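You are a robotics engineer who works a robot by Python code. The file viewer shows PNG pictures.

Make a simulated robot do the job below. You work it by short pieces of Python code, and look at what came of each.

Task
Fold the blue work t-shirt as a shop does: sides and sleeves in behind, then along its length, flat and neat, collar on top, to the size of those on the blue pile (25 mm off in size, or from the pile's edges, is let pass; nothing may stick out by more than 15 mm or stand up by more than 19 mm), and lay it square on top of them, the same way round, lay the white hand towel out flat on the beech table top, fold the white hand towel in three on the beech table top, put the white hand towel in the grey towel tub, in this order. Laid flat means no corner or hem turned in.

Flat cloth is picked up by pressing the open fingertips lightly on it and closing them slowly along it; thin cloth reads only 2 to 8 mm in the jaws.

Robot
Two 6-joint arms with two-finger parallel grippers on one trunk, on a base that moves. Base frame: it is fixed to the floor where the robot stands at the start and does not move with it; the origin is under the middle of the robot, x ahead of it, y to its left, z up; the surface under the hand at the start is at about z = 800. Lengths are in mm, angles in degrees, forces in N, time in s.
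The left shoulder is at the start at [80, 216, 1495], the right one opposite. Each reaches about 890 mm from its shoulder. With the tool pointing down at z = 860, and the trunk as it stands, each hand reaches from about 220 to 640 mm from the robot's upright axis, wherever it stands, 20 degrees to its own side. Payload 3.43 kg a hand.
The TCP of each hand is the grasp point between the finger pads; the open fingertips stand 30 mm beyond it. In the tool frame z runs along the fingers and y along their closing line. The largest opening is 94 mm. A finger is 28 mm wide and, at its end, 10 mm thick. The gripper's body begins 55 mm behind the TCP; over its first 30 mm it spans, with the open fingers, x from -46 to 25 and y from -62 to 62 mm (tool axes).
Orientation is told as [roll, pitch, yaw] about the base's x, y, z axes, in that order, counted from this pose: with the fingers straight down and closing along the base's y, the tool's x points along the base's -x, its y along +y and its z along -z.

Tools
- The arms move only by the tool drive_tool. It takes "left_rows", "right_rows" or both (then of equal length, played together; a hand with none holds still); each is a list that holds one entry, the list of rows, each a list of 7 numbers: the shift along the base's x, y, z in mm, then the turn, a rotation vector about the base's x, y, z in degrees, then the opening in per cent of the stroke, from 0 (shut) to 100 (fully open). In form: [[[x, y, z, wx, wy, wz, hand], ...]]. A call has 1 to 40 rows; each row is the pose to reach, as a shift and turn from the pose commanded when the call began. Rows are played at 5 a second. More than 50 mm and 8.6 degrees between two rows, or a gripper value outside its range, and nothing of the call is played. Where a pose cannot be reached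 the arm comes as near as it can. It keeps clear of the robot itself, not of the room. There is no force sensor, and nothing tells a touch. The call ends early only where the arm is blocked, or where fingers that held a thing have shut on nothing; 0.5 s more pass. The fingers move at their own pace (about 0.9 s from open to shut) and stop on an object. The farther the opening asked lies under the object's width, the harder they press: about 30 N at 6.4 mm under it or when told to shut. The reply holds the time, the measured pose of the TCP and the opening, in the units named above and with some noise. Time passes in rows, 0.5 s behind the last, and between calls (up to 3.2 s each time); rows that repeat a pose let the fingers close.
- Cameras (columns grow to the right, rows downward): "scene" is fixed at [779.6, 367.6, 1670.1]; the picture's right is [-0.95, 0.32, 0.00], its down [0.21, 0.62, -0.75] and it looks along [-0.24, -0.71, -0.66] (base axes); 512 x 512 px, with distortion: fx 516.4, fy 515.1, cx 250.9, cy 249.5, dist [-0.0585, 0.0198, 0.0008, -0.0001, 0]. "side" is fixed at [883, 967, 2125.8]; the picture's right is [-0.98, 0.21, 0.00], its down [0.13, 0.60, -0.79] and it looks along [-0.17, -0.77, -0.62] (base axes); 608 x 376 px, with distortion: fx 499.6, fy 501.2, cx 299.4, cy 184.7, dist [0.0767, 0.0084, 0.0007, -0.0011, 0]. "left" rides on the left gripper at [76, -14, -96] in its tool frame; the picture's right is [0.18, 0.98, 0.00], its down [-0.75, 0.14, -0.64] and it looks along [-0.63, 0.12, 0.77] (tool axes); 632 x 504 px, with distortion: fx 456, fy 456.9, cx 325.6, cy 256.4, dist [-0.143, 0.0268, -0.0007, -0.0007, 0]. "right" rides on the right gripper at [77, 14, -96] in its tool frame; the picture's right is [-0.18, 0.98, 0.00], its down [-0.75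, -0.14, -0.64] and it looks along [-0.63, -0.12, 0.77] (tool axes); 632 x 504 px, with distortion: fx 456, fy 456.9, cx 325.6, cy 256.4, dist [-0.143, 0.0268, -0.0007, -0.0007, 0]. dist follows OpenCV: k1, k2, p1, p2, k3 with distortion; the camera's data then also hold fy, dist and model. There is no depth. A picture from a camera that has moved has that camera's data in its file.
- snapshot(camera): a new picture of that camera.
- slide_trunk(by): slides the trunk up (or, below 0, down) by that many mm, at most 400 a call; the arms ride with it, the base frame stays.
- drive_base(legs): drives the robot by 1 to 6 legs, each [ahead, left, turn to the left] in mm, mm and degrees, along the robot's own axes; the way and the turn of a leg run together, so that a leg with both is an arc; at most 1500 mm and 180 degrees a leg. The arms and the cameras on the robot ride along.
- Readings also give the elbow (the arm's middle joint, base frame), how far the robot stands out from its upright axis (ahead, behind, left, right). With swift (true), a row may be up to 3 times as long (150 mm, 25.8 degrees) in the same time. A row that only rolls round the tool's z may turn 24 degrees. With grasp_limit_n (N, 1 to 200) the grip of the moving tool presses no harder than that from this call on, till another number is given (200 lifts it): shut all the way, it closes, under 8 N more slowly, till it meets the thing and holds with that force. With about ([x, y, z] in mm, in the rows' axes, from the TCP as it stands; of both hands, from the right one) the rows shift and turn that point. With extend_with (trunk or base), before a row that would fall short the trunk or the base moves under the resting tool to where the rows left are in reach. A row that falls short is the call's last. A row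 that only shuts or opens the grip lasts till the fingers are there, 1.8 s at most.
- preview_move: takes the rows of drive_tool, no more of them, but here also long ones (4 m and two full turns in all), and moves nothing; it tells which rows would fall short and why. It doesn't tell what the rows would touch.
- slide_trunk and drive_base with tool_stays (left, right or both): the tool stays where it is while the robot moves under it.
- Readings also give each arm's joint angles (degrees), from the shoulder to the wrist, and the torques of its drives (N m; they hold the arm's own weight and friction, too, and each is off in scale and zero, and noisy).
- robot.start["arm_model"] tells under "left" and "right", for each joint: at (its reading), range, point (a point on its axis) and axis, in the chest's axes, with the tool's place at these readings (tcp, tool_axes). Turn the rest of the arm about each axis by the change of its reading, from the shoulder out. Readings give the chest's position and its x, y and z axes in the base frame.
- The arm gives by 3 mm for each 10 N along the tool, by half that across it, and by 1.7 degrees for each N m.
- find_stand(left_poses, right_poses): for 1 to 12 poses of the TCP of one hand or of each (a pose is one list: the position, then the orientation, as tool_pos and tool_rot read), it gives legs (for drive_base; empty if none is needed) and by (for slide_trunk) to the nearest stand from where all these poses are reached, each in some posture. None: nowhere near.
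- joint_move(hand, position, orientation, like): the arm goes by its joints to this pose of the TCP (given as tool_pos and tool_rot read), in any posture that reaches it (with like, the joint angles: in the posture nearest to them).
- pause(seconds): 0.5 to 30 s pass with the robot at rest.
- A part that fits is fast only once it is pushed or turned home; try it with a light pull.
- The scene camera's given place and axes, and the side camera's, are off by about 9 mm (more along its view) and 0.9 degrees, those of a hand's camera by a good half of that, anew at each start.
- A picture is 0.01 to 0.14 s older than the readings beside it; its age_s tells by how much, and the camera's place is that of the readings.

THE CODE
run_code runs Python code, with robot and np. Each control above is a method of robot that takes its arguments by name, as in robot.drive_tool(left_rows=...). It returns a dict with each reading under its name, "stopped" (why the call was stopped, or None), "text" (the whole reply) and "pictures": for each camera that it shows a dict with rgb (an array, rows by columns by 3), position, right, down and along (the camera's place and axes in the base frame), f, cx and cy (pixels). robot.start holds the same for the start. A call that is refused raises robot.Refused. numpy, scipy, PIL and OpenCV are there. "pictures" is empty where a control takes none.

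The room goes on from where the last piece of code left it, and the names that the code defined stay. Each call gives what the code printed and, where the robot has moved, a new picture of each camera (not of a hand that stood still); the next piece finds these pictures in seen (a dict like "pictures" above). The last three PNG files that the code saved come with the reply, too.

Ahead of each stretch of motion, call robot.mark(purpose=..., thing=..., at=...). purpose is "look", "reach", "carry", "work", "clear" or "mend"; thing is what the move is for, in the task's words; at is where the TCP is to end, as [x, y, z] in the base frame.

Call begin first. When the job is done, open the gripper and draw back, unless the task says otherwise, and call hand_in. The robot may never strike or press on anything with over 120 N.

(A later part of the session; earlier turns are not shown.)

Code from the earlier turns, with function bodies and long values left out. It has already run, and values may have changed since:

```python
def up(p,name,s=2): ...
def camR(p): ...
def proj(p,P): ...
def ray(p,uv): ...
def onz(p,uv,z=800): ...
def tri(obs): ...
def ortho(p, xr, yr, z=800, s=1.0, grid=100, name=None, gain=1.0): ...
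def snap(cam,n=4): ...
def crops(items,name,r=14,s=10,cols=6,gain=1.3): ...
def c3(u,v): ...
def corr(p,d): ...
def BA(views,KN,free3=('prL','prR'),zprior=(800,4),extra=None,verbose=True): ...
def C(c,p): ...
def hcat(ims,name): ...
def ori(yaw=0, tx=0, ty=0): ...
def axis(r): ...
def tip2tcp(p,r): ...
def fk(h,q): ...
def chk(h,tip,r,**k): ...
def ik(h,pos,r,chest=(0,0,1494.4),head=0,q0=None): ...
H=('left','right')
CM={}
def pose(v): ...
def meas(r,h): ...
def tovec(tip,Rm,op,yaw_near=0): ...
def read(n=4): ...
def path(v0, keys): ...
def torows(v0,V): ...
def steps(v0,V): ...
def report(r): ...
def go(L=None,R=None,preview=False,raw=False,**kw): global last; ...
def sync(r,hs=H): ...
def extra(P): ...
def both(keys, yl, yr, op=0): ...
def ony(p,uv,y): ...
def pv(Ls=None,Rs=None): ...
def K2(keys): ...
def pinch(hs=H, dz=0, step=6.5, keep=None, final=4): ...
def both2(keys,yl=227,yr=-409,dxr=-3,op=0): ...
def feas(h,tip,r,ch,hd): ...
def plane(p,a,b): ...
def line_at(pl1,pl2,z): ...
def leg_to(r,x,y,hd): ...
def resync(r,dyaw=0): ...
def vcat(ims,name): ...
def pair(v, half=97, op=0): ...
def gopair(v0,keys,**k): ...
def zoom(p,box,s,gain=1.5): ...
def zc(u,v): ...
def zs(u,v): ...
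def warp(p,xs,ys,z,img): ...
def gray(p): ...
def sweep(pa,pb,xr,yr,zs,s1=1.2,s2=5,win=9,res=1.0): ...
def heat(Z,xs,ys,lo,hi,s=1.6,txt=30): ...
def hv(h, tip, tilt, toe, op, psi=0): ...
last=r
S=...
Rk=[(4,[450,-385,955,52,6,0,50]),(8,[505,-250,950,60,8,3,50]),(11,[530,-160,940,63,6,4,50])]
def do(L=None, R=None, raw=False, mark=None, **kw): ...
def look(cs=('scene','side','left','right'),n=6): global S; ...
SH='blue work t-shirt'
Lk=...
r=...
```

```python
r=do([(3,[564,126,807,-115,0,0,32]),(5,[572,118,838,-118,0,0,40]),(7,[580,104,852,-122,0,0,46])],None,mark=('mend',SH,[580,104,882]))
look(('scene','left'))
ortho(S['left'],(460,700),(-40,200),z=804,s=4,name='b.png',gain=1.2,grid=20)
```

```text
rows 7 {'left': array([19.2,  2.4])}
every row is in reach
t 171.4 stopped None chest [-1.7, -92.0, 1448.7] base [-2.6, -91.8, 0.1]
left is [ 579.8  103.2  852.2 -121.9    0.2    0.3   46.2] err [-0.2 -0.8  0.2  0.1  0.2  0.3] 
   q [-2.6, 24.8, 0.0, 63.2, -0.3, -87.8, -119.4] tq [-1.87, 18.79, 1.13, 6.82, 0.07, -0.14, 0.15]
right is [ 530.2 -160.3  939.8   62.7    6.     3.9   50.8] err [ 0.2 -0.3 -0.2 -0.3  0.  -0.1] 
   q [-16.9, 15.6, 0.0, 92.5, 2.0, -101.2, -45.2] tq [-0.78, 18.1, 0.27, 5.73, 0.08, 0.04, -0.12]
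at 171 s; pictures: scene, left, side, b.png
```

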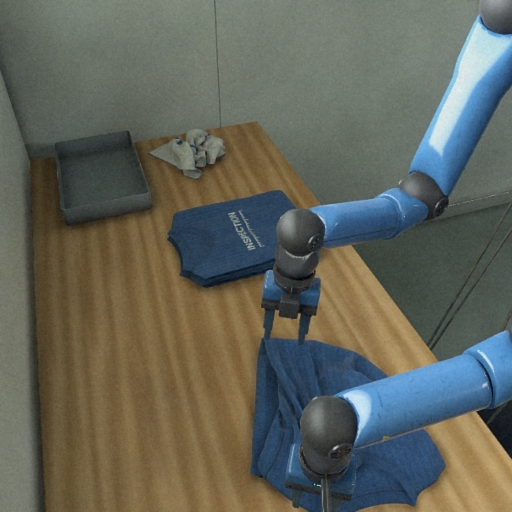

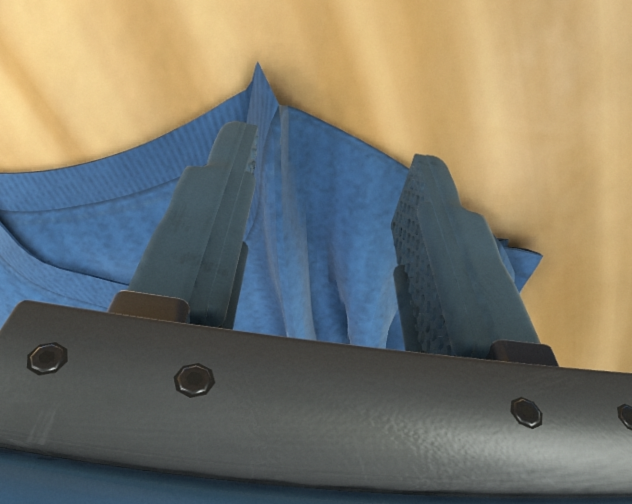

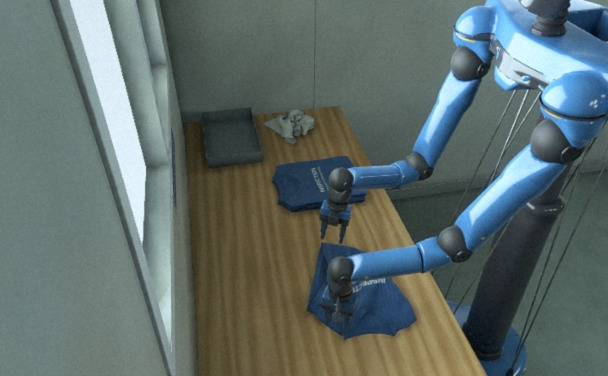

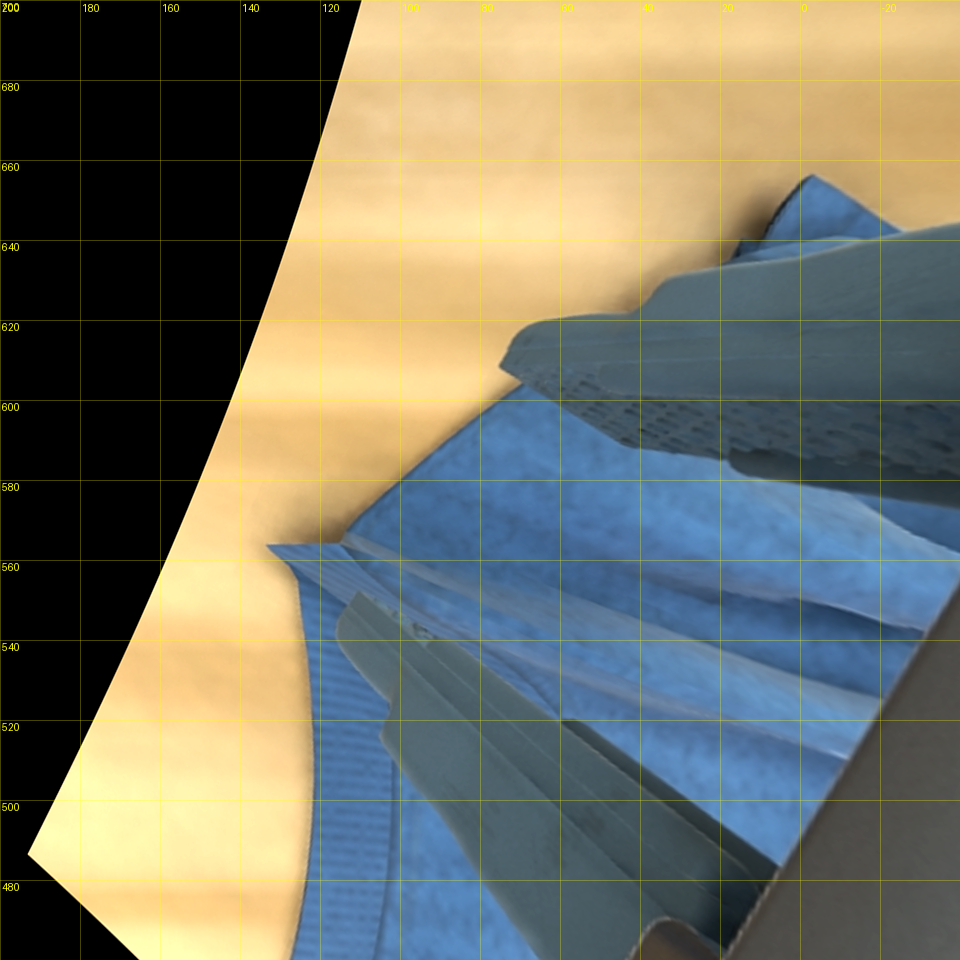

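```python
r=do([(4,[580,77,808,-122,0,0,46]),(6,[580,77,800,-122,0,0,46])],None,mark=('reach',SH,[580,77,830]))
r=pinch(['left'])
if r['left_grip_width']>1.5:
    r=do([(3,[572,95,850,-121,2,0,0]),(7,[535,135,940,-118,6,0,0])],None,mark=('mend',SH,[535,135,970]))
look()
zoom(S['scene'],(190,260,490,510),4,1.6).save('a.png')
zoom(S['side'],(270,200,450,360),6,1.6).save('b.png')
```

```text
rows 6 {'left': array([17.4,  0. ])}
every row is in reach
t 172.8 stopped None chest [-3.6, -92.2, 1448.9] base [-2.6, -91.8, 0.1]
left is [ 580.4   75.6  804.3 -121.8    0.2    0.3   46.2] err [ 0.4 -1.4  4.3  0.2  0.2  0.3] 
   q [-5.7, 28.5, 0.0, 48.2, -0.3, -76.5, -116.2] tq [-2.05, 16.01, 1.08, 3.52, 0.02, 0.0, 0.14]
right is [ 529.1 -160.5  940.5   62.8    6.2    3.9   50.8] err [-0.9 -0.5  0.5 -0.2  0.2 -0.1] 
   q [-16.9, 15.6, 0.0, 92.4, 2.0, -101.1, -45.2] tq [-0.57, 17.55, 0.48, 5.44, 0.06, 0.14, -0.12]
t 180.7 stopped None chest [-3.5, -92.1, 1448.7] base [-2.6, -91.8, 0.1]
left is [ 580.7   75.9  804.1 -122.     0.1    0.1    4.1] err [ 0.7 -1.1  4.1  0.   0.1  0.1] 
   q [-5.6, 28.6, 0.0, 47.9, 0.0, -76.6, -116.5] tq [-1.75, 16.32, 1.12, 4.02, 0.03, 0.32, 0.13]
right is [ 528.9 -160.7  940.5   62.8    6.1    4.    50.8] err [-1.1 -0.7  0.5 -0.2  0.1 -0. ] 
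   q [-16.9, 15.6, 0.0, 92.5, 2.0, -101.2, -45.2] tq [-0.41, 17.87, 0.27, 5.74, 0.03, 0.05, -0.07]
rows 7 {'left': array([35.1,  1.7])}
every row is in reach
t 182.5 stopped None chest [-2.0, -91.8, 1448.7] base [-2.6, -91.8, 0.1]
left is [ 534.6  134.3  940.4 -118.     6.2   -0.1    3.7] err [-0.4 -0.7  0.4 -0.   0.2 -0.1] 
   q [1.3, 13.4, 0.0, 95.8, 0.3, -103.0, -119.4] tq [-1.39, 16.6, 1.08, 6.65, -0.09, 0.0, 0.06]
right is [ 529.8 -160.6  939.9   62.7    6.     3.9   50.8] err [-0.2 -0.6 -0.1 -0.3  0.  -0.1] 
   q [-16.9, 15.6, 0.0, 92.6, 2.0, -101.2, -45.2] tq [-0.75, 17.65, 0.2, 5.83, 0.02, 0.08, -0.09]
at 183 s; pictures: scene, left, side, a.png, b.png
```

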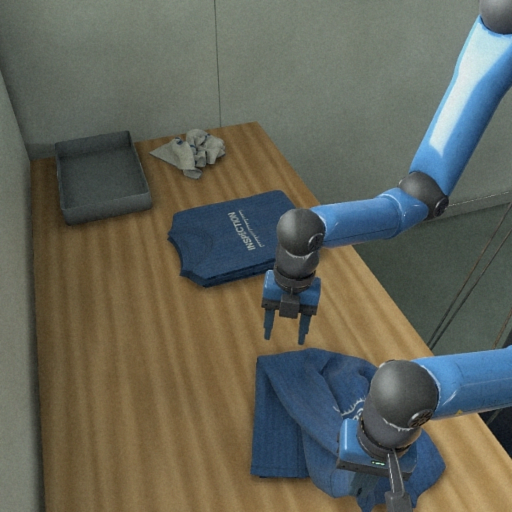

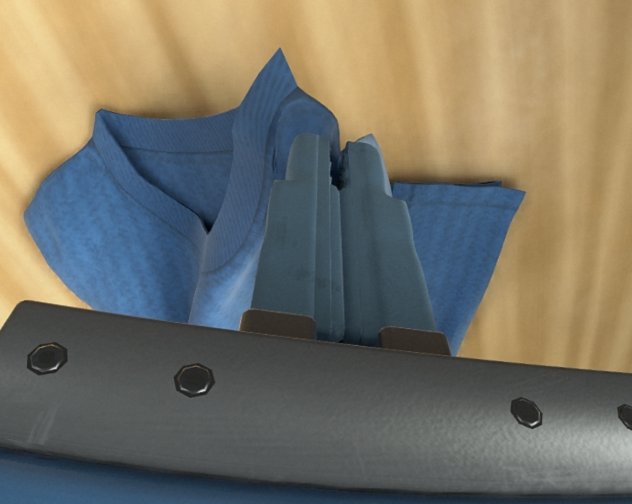

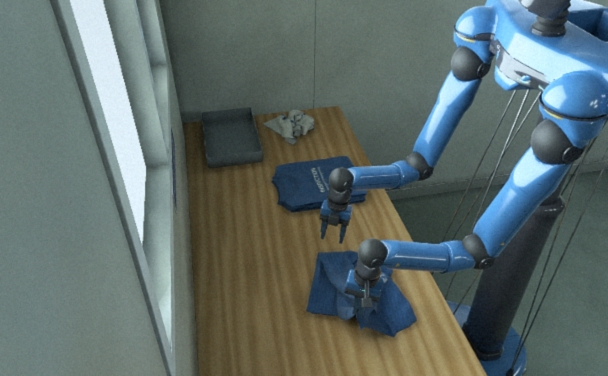

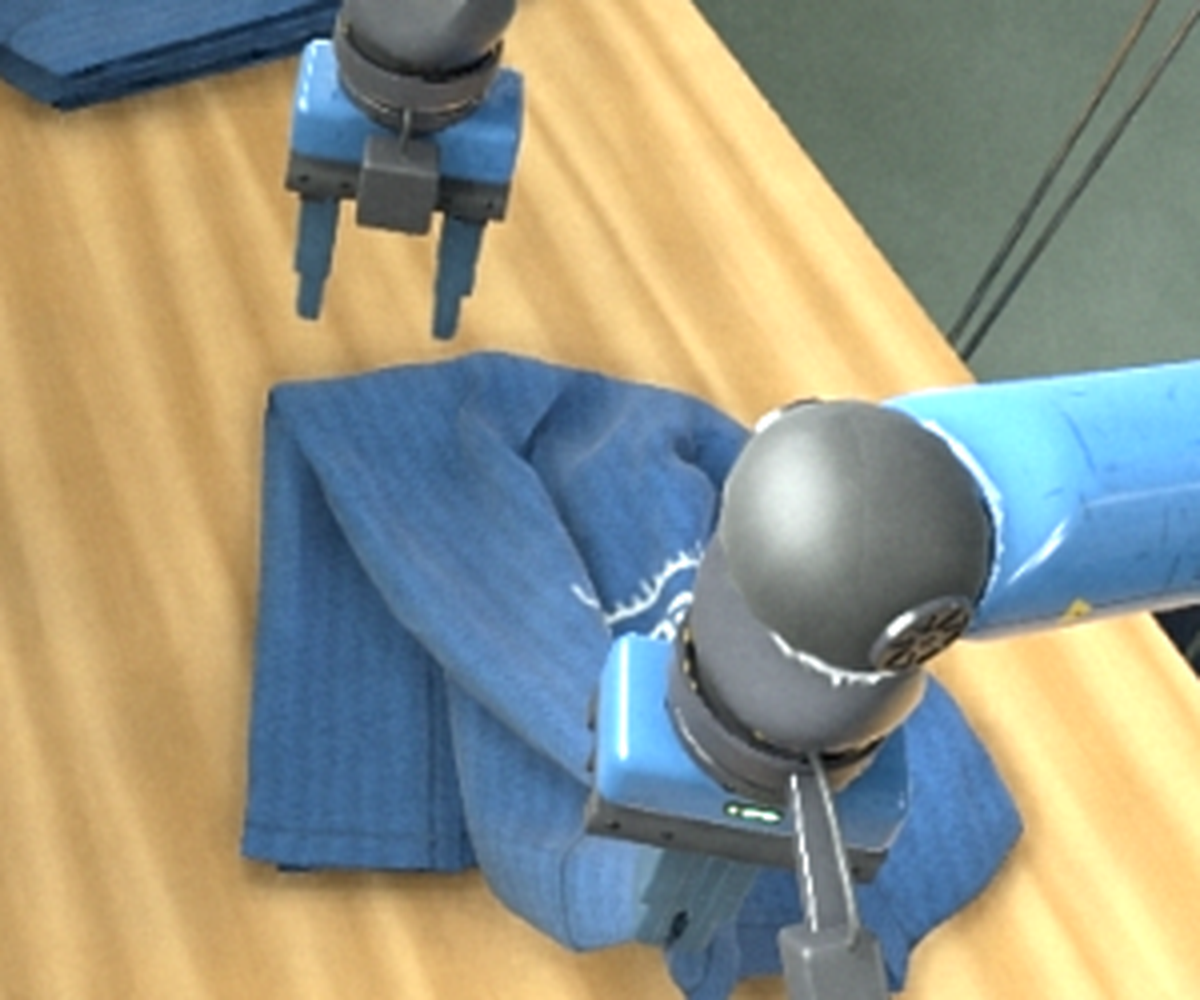

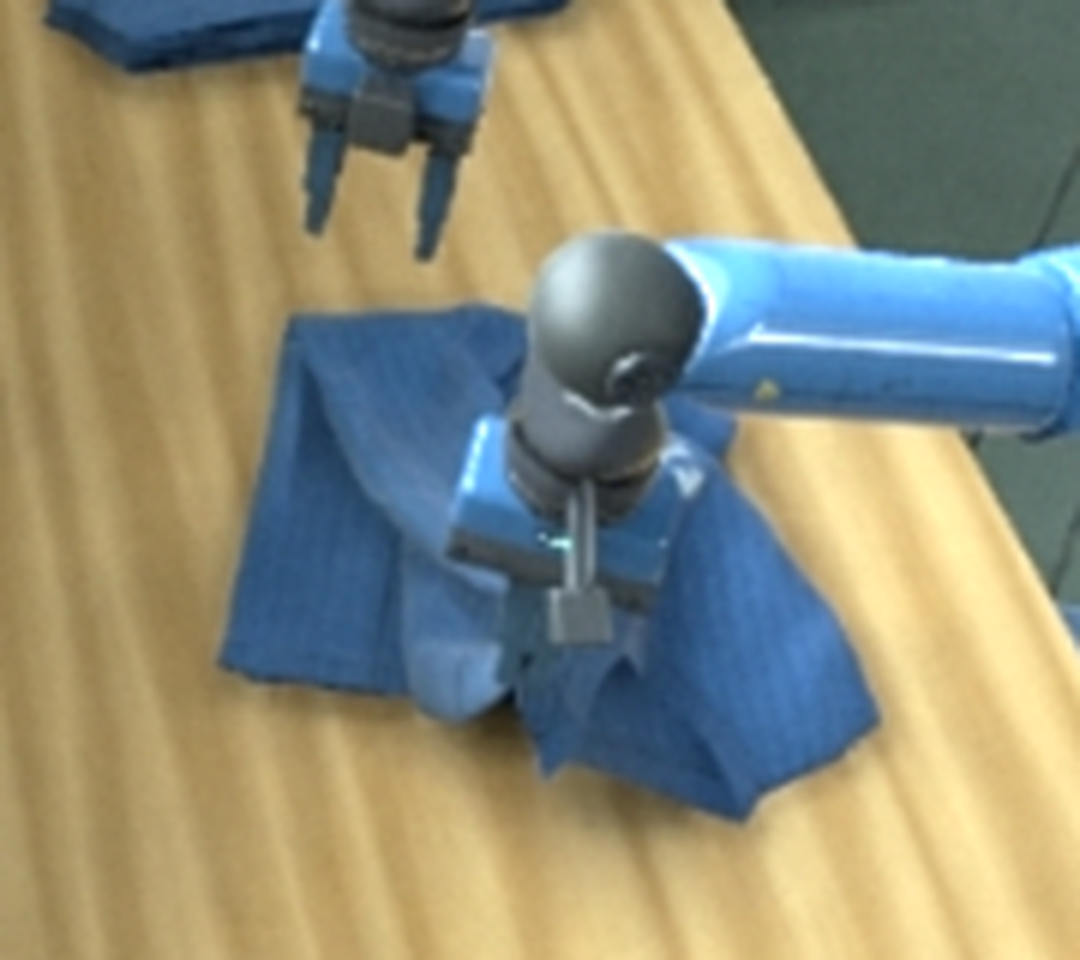

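```python
a=ortho(S['scene'],(480,700),(-160,100),z=806,s=3.6,gain=1.7,grid=20)
b=ortho(S['right'],(480,700),(-160,100),z=806,s=3.6,gain=1.2,grid=20)
c=ortho(S['left'],(480,700),(-160,100),z=806,s=3.6,gain=1.3,grid=20)
a.save('a.png'); b.save('b.png'); c.save('c.png')
```

```text
at 183 s; pictures: a.png, b.png, c.png
```

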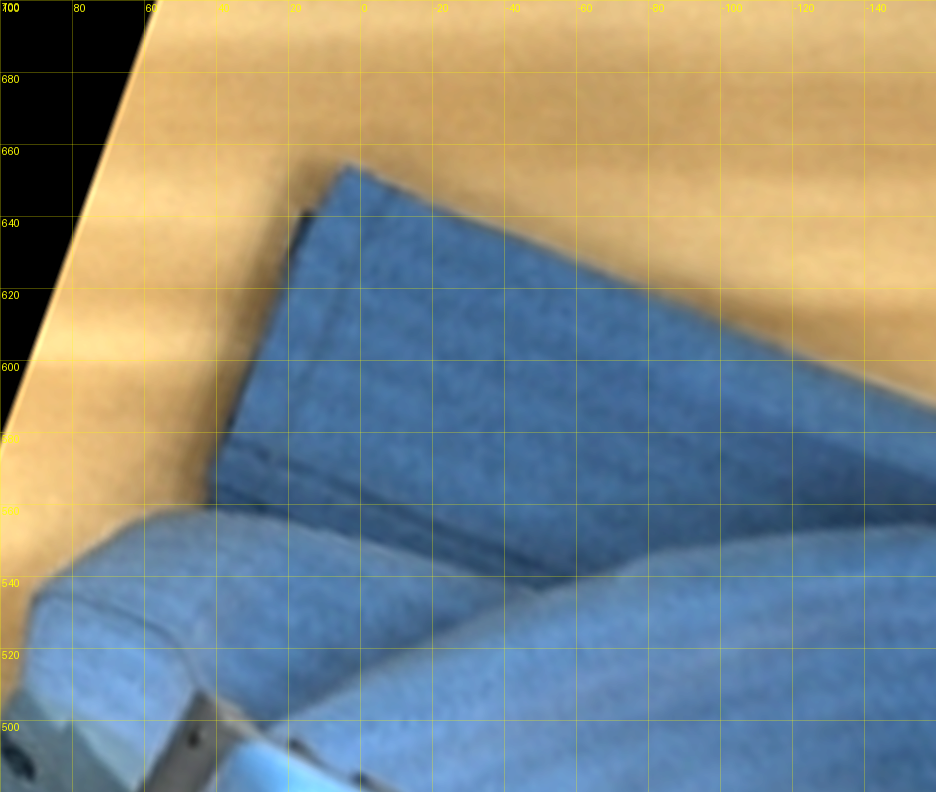

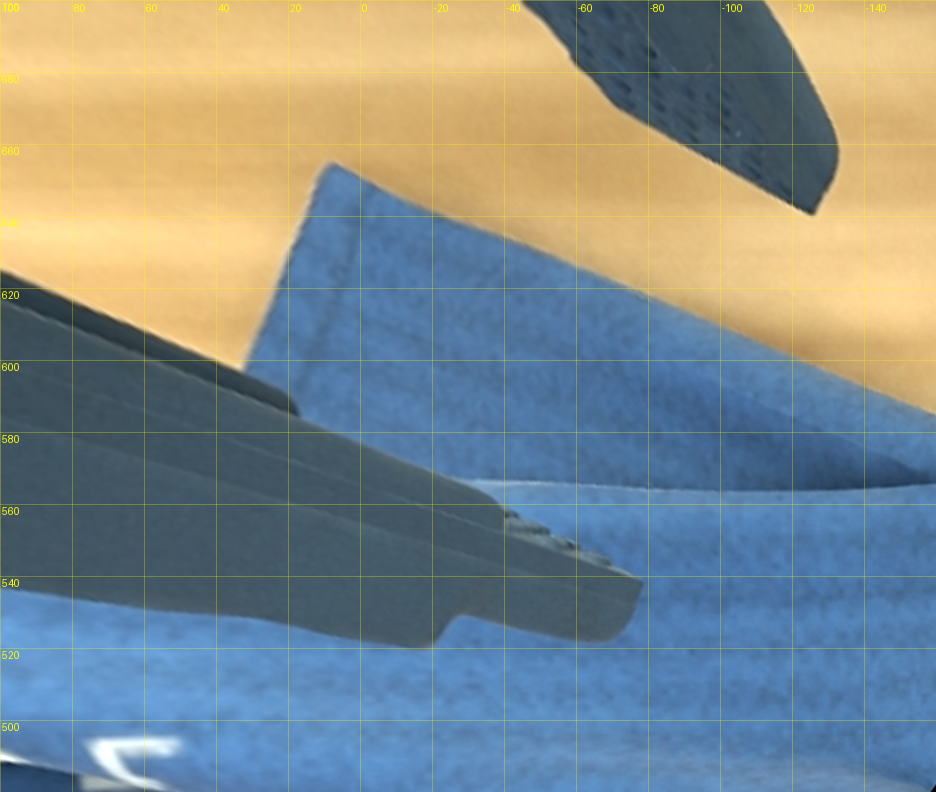

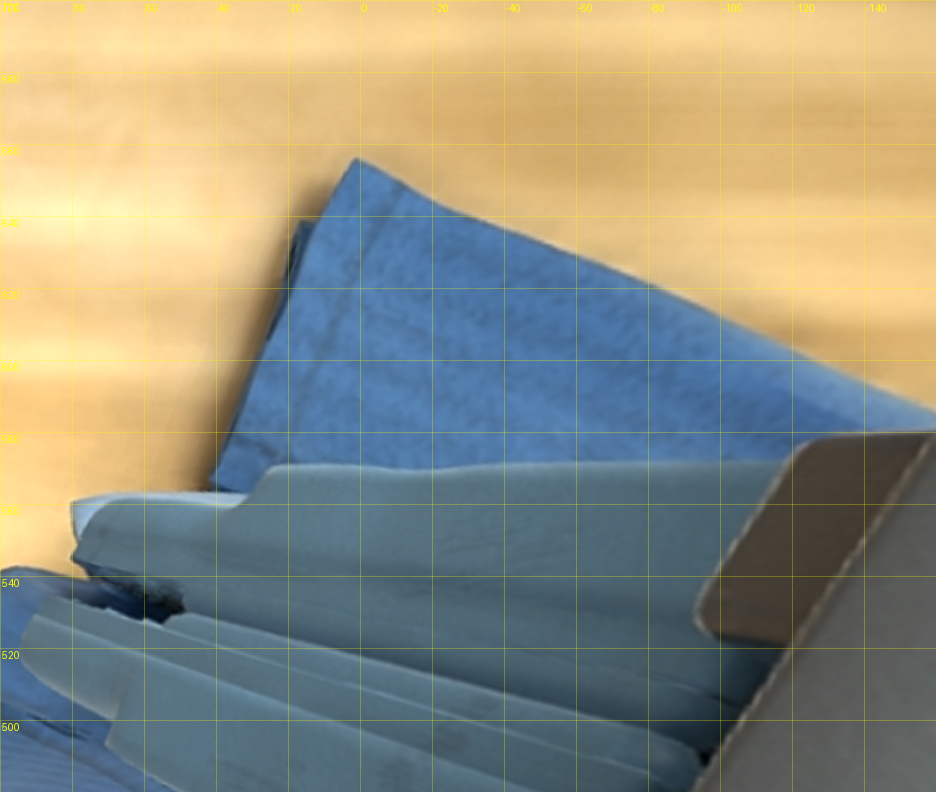

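```python
robot.mark(purpose='reach',thing=SH,at=[631,-5,830])
r=robot.drive_base(legs=[leg_to(last,-2,-92,25)],tool_stays='both'); print(r['text'][:300]); last=r
r=robot.pause(seconds=0.5); last=r; resync(r); report(r)
Lk=[(8,[495,175,955,-112,8,0,0])]
Rk=[(4,[585,-95,925,66,3,2,46]),(8,[628,-15,850,68,-2,1,44])]
r=do(Lk,Rk)
if r:
    look()
    ortho(S['right'],(520,720),(-120,80),z=806,s=4,gain=1.2,grid=20,name='a.png')
```

```text
clock: 187.4
left_tool_pos: [532.5, 132.8, 970.0]
left_tool_rot: [5.4, 3.0, -118.2]
left_grip_width: 3.7
left_joint angles: [-25.4, 29.6, 0.0, 71.0, -0.2, -94.4, -117.8]
left_joint torques: [-1.05, 21.5, 1.22, 6.83, 0.04, 0.01, 0.13]
left_elbow: [191.0, 136.0, 1152.0]
right_tool_pos: [526.2, -164.1,
{'left': array([ 535.8,  133.1,  940.2, -118.4,    6.1,    0.1,    0. ]), 'right': array([ 529.4, -161.9,  940. ,   63. ,    6. ,    4. ,   50. ])}
t 188.0 stopped None chest [-1.7, -91.7, 1448.7] base [-0.9, -91.0, 24.7]
left is [ 535.8  133.1  940.2 -118.4    6.1    0.1    3.7] err [0. 0. 0. 0. 0. 0.] 
   q [-25.4, 29.6, 0.0, 70.9, -0.2, -94.4, -117.9] tq [-1.5, 21.28, 1.1, 7.05, -0.04, 0.07, 0.11]
right is [ 529.4 -161.9  940.    63.     6.     4.    50.8] err [0. 0. 0. 0. 0. 0.] 
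   q [12.4, 1.1, 0.0, 111.2, 2.7, -105.6, -49.7] tq [-0.53, 12.0, 0.34, 5.58, 0.04, 0.09, -0.12]
rows 8 {'left': array([11.2,  1.2]), 'right': array([39.6,  1.8])}
every row is in reach
t 190.1 stopped None chest [-1.5, -91.6, 1448.7] base [-0.9, -91.0, 24.7]
left is [ 495.2  174.7  955.2 -112.3    7.8   -0.2    3.7] err [ 0.2 -0.3  0.2 -0.3 -0.2 -0.2] 
   q [-20.3, 22.1, 0.0, 85.7, 0.8, -99.9, -116.5] tq [-1.82, 19.11, 1.02, 6.9, -0.12, 0.03, 0.16]
right is [628.  -15.3 850.3  68.   -2.    0.8  44.9] err [ 0.  -0.3  0.3  0.  -0.  -0.2] 
   q [-1.5, 31.0, 0.0, 52.8, 1.6, -85.1, -41.8] tq [-0.48, 22.69, 0.44, 5.41, 0.18, -0.11, -0.11]
at 190 s; pictures: scene, right, left, side, a.png
```

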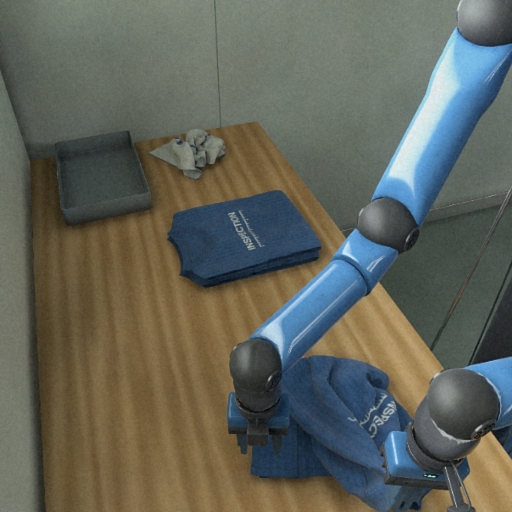

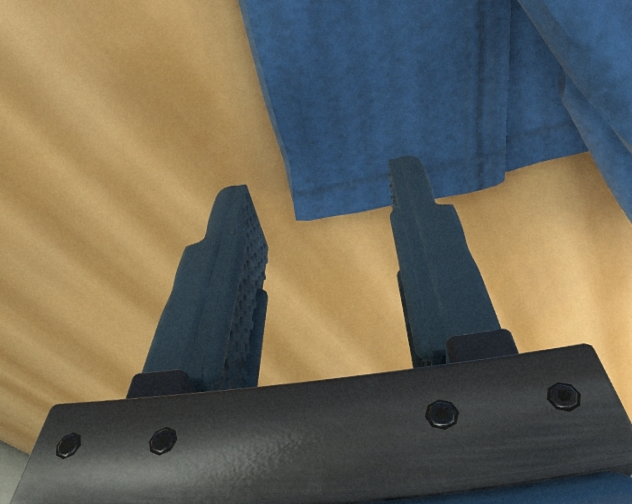

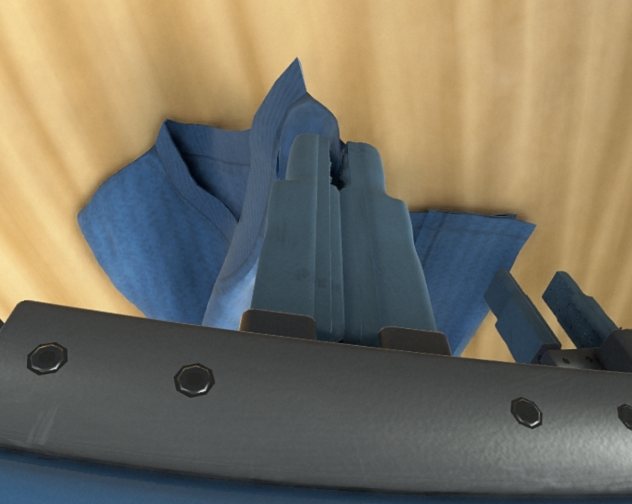

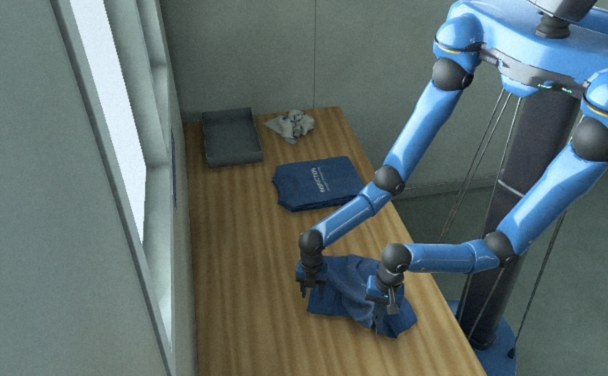

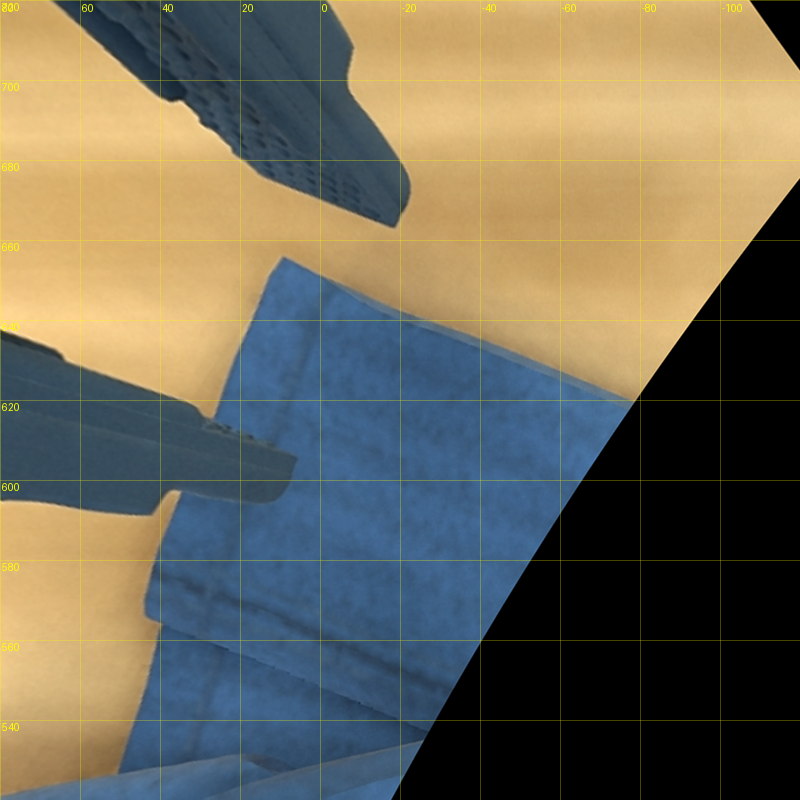

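```python
r=do(None,[(4,[632,-4,811,68,-2.5,1,44]),(6,[632,-4,801.5,68,-2.5,1,44])],mark=('reach',SH,[632,-4,831]))
r=pinch(['right'],keep={'right':(-0.927,0.375)})
if r['right_grip_width']>2:
    v=CM['right'].copy()
    r=do(None,[(3,[v[0]+3,v[1]-12,850,62,0,0,0]),(8,[625,-75,930,35,6,2,0])],mark=('mend',SH,[625,-75,960]))
look()
zoom(S['scene'],(190,260,490,510),4,1.6).save('a.png')
```

```text
rows 6 {'right': array([13.6,  0.2])}
every row is in reach
t 191.8 stopped None chest [-2.5, -91.8, 1448.8] base [-0.9, -91.0, 24.7]
left is [ 494.6  174.5  955.5 -112.3    7.8   -0.2    3.7] err [-0.4 -0.5  0.5 -0.3 -0.2 -0.2] 
   q [-20.3, 22.1, 0.0, 85.6, 0.8, -99.9, -116.5] tq [-1.49, 18.93, 1.04, 6.78, -0.02, 0.17, 0.11]
right is [632.   -3.9 803.9  68.   -2.6   1.1  44.9] err [-0.   0.1  2.4  0.  -0.1  0.1] 
   q [-2.2, 40.2, 0.0, 27.0, 2.3, -68.9, -41.9] tq [-0.21, 22.64, 0.22, 3.83, 0.09, 0.09, -0.14]
t 194.6 stopped None chest [-2.3, -92.0, 1448.8] base [-0.9, -91.0, 24.7]
left is [ 494.7  174.4  955.5 -112.3    7.8   -0.2    3.7] err [-0.3 -0.6  0.5 -0.3 -0.2 -0.2] 
   q [-20.3, 22.1, 0.0, 85.6, 0.8, -99.9, -116.5] tq [-1.56, 18.95, 1.07, 7.04, -0.02, 0.13, 0.11]
right is [615.3   4.1 804.7  67.9  -2.3   0.9   3.4] err [ 1.8  0.6  3.2 -0.1  0.2 -0.1] 
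   q [-3.9, 35.1, 0.0, 36.7, 2.0, -73.4, -39.8] tq [-2.12, 18.04, 0.33, 2.98, 0.37, -0.32, -0.05]
rows 8 {'right': array([27.3,  7.5])}
every row is in reach
t 196.6 stopped None chest [-1.5, -91.6, 1448.7] base [-0.9, -91.0, 24.7]
left is [ 495.2  174.8  955.2 -112.2    7.8   -0.2    3.7] err [ 0.2 -0.2  0.2 -0.2 -0.2 -0.2] 
   q [-20.3, 22.1, 0.0, 85.6, 0.8, -99.9, -116.5] tq [-1.55, 18.8, 1.05, 7.1, -0.02, 0.1, 0.11]
right is [625.3 -75.7 930.3  34.9   5.7   1.9   3.2] err [ 0.3 -0.7  0.3 -0.1 -0.3 -0.1] 
   q [3.7, 19.4, 0.0, 85.3, -0.2, -98.7, -13.9] tq [-0.77, 20.48, 0.26, 5.77, -0.2, 0.04, -0.11]
at 197 s; pictures: scene, right, side, a.png
```

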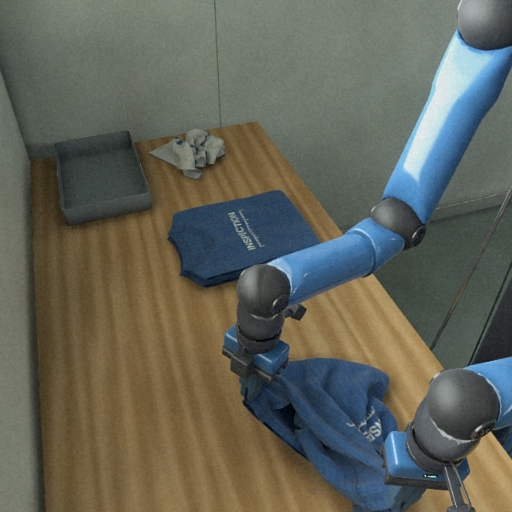

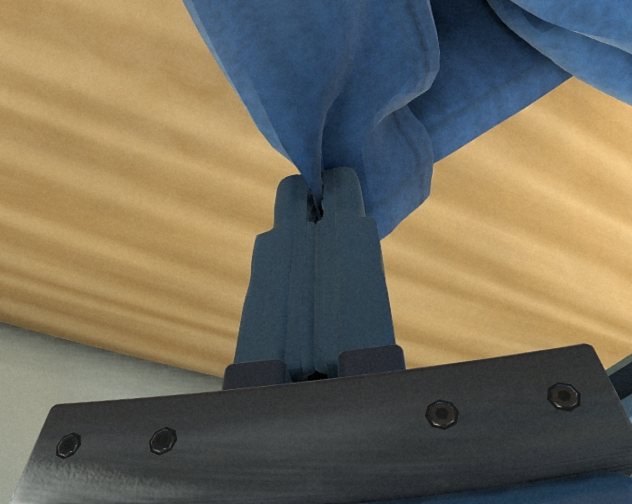

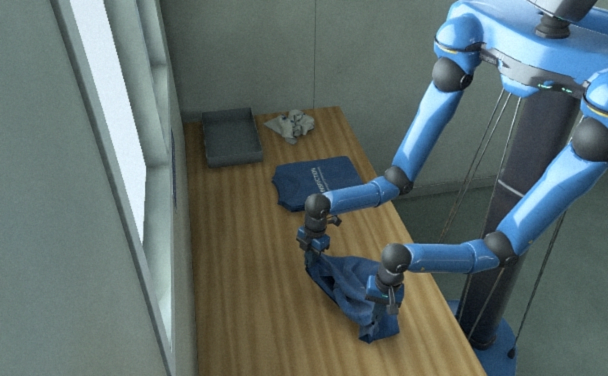

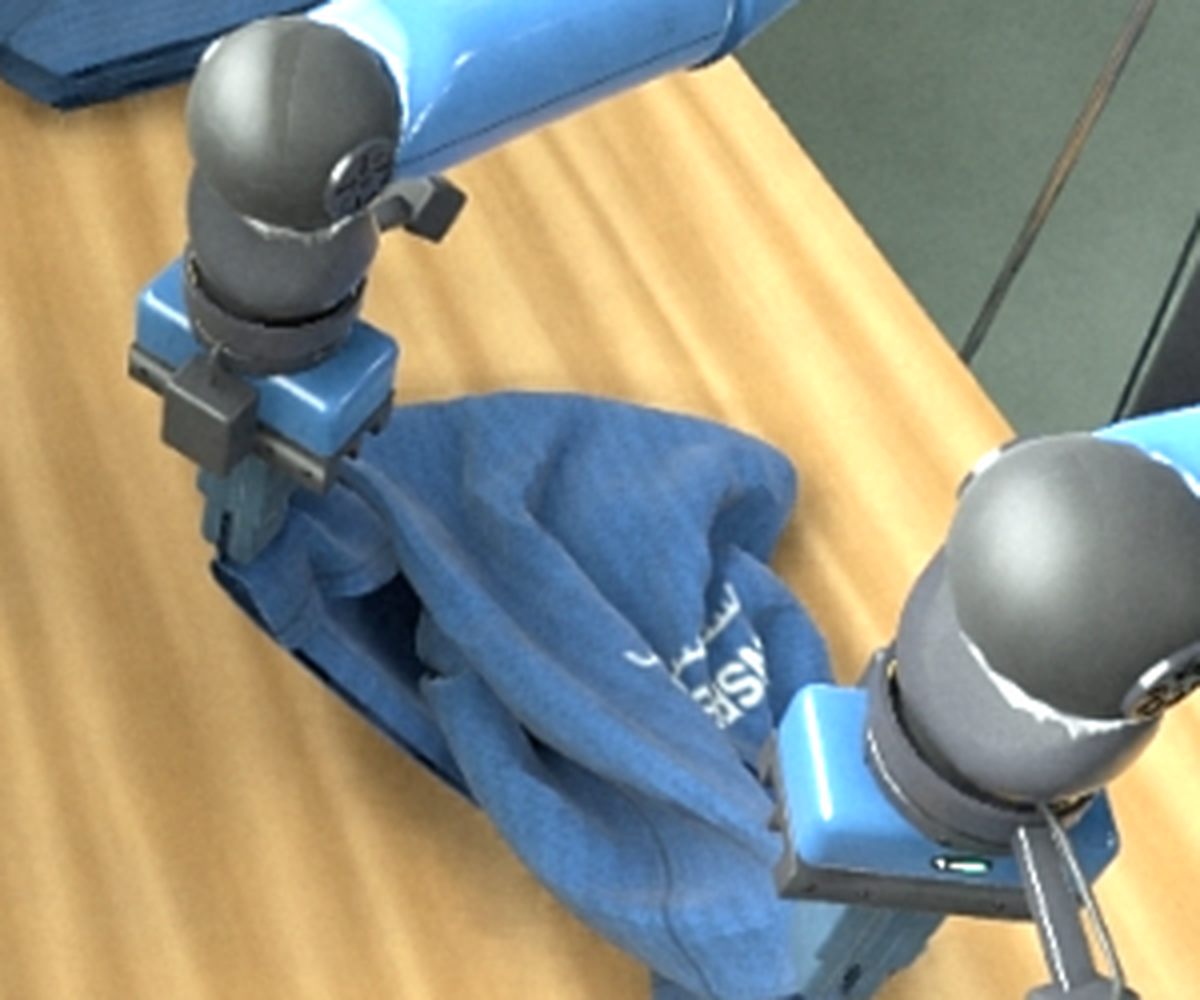

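```python
robot.mark(purpose='mend',thing=SH,at=[520,-405,1060])
h0=last['robot x, y, heading'][2]
r=robot.drive_base(legs=[leg_to(last,-2,-92,0)],tool_stays='left'); print(r['stopped']); last=r
r=robot.pause(seconds=0.5); last=r; resync(r); report(r)
Lk=[(7,[510,205,1000,-100,18,0,0]),(14,[520,225,1040,-90,25,0,0])]
v=CM['right']
Rk=[(7,[555,-365,1000,(v[3]-90)/2,16,0,0]),(14,[520,-405,1040,-90,25,0,0])]
V=path(v,Rk); V[:,3]=np.linspace(v[3],-90,15)[1:]
r=do(path(CM['left'],Lk),V,raw=True)
look()
zoom(S['scene'],(150,170,500,510),3,1.6).save('a.png')
ortho(S['side'],(-1100,400),(-1200,700),z=0,s=0.5,grid=200,name='b.png',gain=1.8)
```

```text
None
{'left': array([ 496.3,  172.7,  955.2, -112.3,    8. ,    0.1,    0. ]), 'right': array([ 572.6, -342.3,  930.1,   10.1,    6. ,   -0.6,    0. ])}
t 201.8 stopped None chest [-2.4, -92.5, 1448.7] base [-2.8, -89.1, -0.1]
left is [ 496.3  172.7  955.2 -112.3    8.     0.1    3.7] err [0. 0. 0. 0. 0. 0.] 
   q [7.5, 7.4, 0.0, 106.4, 1.0, -105.8, -119.3] tq [-1.55, 14.39, 1.12, 6.8, -0.04, 0.11, 0.13]
right is [ 572.6 -342.3  930.1   10.1    6.    -0.6    3.2] err [0. 0. 0. 0. 0. 0.] 
   q [3.7, 19.4, 0.0, 85.2, -0.2, -98.6, -14.0] tq [-0.22, 19.91, 0.39, 5.81, -0.14, 0.09, -0.02]
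rows 14 {'left': array([10.4,  3. ]), 'right': array([14.5,  7.4])}
every row is in reach
t 205.8 stopped None chest [-2.3, -92.4, 1448.7] base [-2.8, -89.1, -0.1]
left is [ 519.8  224.7 1040.   -90.3   24.9    0.2    3.7] err [-0.2 -0.3 -0.  -0.3 -0.1  0.2] 
   q [16.6, 6.9, 0.0, 119.7, 6.8, -102.5, -103.8] tq [-1.44, 13.75, 1.16, 6.62, 0.0, 0.51, 0.11]
right is [ 519.9 -405.3 1040.4  -89.8   24.9    0.2    3.1] err [-0.1 -0.3  0.4  0.2 -0.1  0.2] 
   q [15.7, 7.0, 0.0, 119.7, 6.9, -102.6, 76.9] tq [0.36, 14.99, 0.33, 5.64, 0.05, 0.4, -0.05]
at 206 s; pictures: scene, right, left, side, a.png, b.png
```

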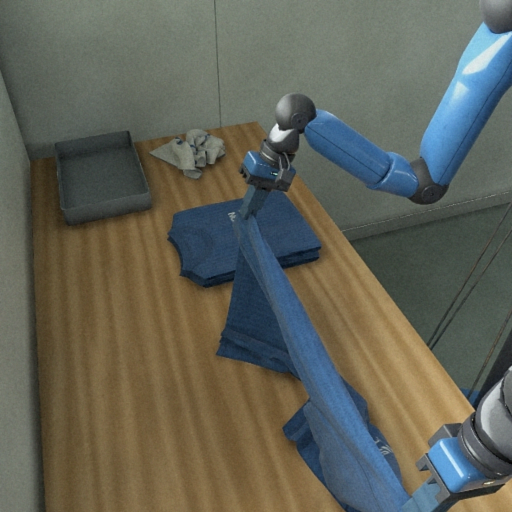

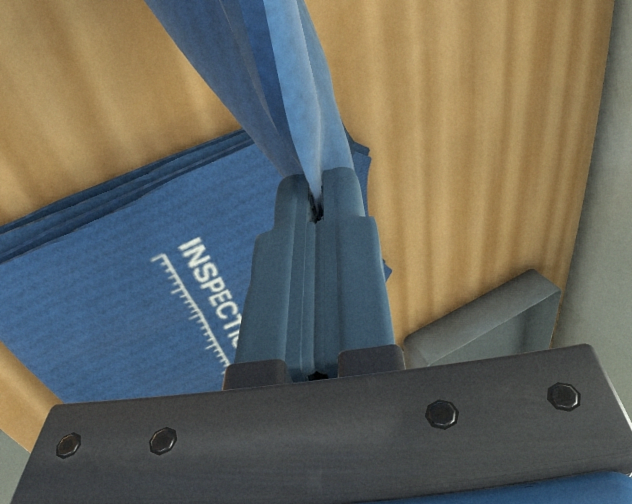

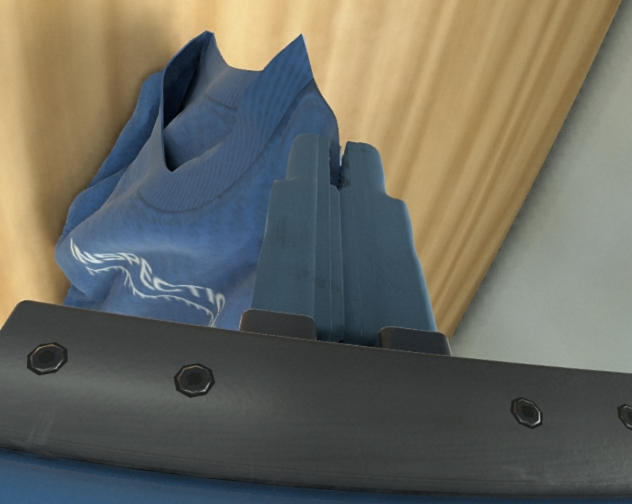

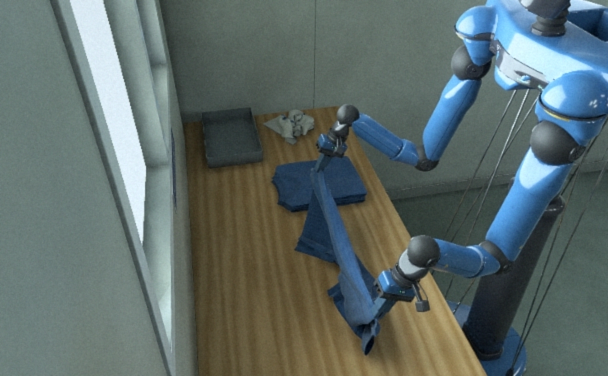

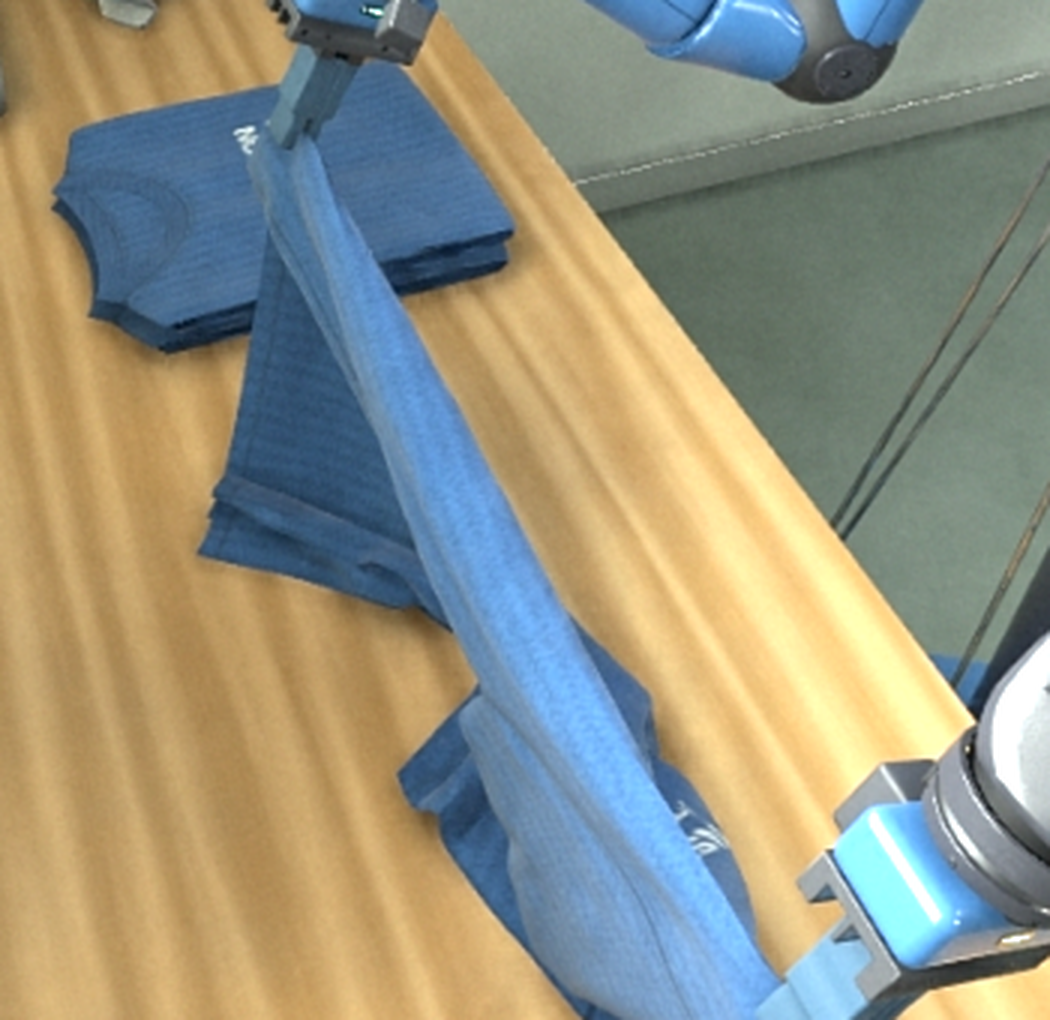

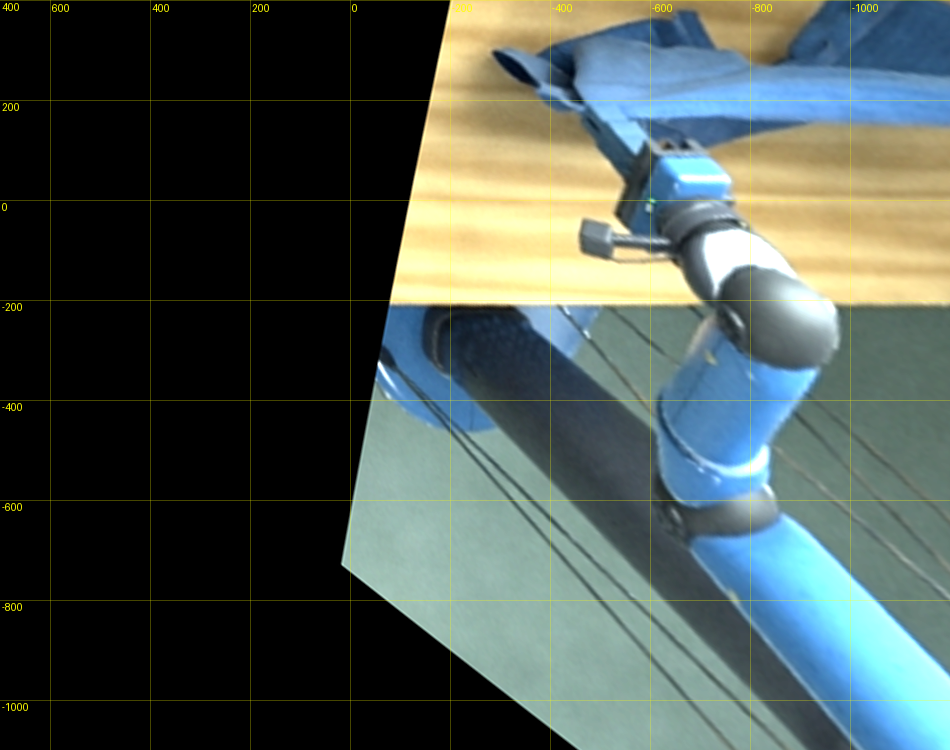

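```python
ch=np.array(last['chest position'])
def tiltrange(h,x,y,z,yaw,ch=ch,hd=0,ty=0):
    ok=[]
    for t in range(-20,91,5):
        f,q,el=feas(h,np.array([x,y,z],float),ori(yaw,t,ty),ch,hd)
        if f: ok.append((t,int(q[3]),int(q[5]),el.round().astype(int).tolist()))
    return ok
for x,z in [(680,1330),(640,1330),(600,1290),(520,1210),(460,1150),(420,1100),(375,1046),(350,1046),(335,1046),(420,1000),(500,920),(620,809),(650,809)]:
    o=tiltrange('left',x,225,z,-90); print(x,z,(o[0],o[-1]) if o else None)
```

```text
680 1330 ((45, 110, -111, [355, 188, 1221]), (90, 121, -50, [217, 162, 1115]))
640 1330 ((50, 121, -111, [327, 190, 1192]), (90, 128, -53, [189, 158, 1104]))
600 1290 ((50, 129, -110, [284, 184, 1155]), (90, 132, -48, [131, 142, 1089]))
520 1210 ((45, 140, -110, [193, 166, 1106]), (90, 134, -37, [19, 95, 1090]))
460 1150 ((35, 143, -114, [142, 150, 1091]), (90, 131, -36, [-36, 45, 1112]))
420 1100 ((30, 143, -111, [90, 129, 1085]), (85, 129, -44, [-47, 6, 1127]))
375 1046 ((20, 140, -112, [56, 113, 1085]), (75, 128, -56, [-33, -36, 1141]))
350 1046 ((20, 144, -112, [36, 101, 1088]), (90, 117, 70, [10, -61, 1142]))
335 1046 ((20, 145, -112, [24, 92, 1090]), (90, 117, 77, [34, -72, 1144]))
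420 1000 ((10, 124, -114, [109, 134, 1086]), (90, 105, 45, [-31, 20, 1117]))
500 920 ((-15, 76, -114, [248, 159, 1129]), (90, 79, 37, [27, 96, 1089]))
620 809 ((5, 36, -67, [314, 169, 1176]), (75, 37, 29, [184, 158, 1102]))
650 809 ((10, 27, -57, [335, 173, 1196]), (75, 21, 34, [240, 171, 1126]))
at 206 s; pictures: none, as the robot has not moved
```

```python
def side2(keys,yl=226,yr=-407,op=0):
    return [(n,[x,yl,z,-90,t,0,op]) for n,x,z,t in keys],[(n,[x,yr,z,-90,t,0,op]) for n,x,z,t in keys]
Lk,Rk=side2([(6,590,1190,42),(12,670,1340,54)])
r=do(Lk,Rk,mark=('mend',SH,[646,226,1358]))
r=robot.pause(seconds=1.0); last=r
look()
up(S['side'],'a.png',2); up(S['scene'],'b.png',2)
```

```text
rows 12 {'left': array([35.7,  3.8]), 'right': array([35.7,  3.8])}
every row is in reach
t 209.3 stopped None chest [-2.2, -92.4, 1448.7] base [-2.8, -89.1, -0.1]
left is [ 670.2  226.  1339.6  -90.    53.7   -0.2    3.7] err [ 0.2 -0.  -0.4  0.  -0.3 -0.2] 
   q [14.6, 40.6, 0.0, 117.7, 12.2, -105.1, -95.4] tq [-0.9, 21.06, 1.16, 4.74, 0.03, 0.99, 0.1]
right is [ 669.8 -407.  1339.9  -90.1   54.1    0.1    2.9] err [-0.2  0.  -0.1 -0.1  0.1  0.1] 
   q [13.7, 40.3, 0.0, 118.0, 11.6, -104.8, 84.9] tq [0.28, 23.15, 0.27, 3.73, -0.02, 1.04, -0.06]
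at 211 s; pictures: scene, right, left, side, a.png, b.png
```

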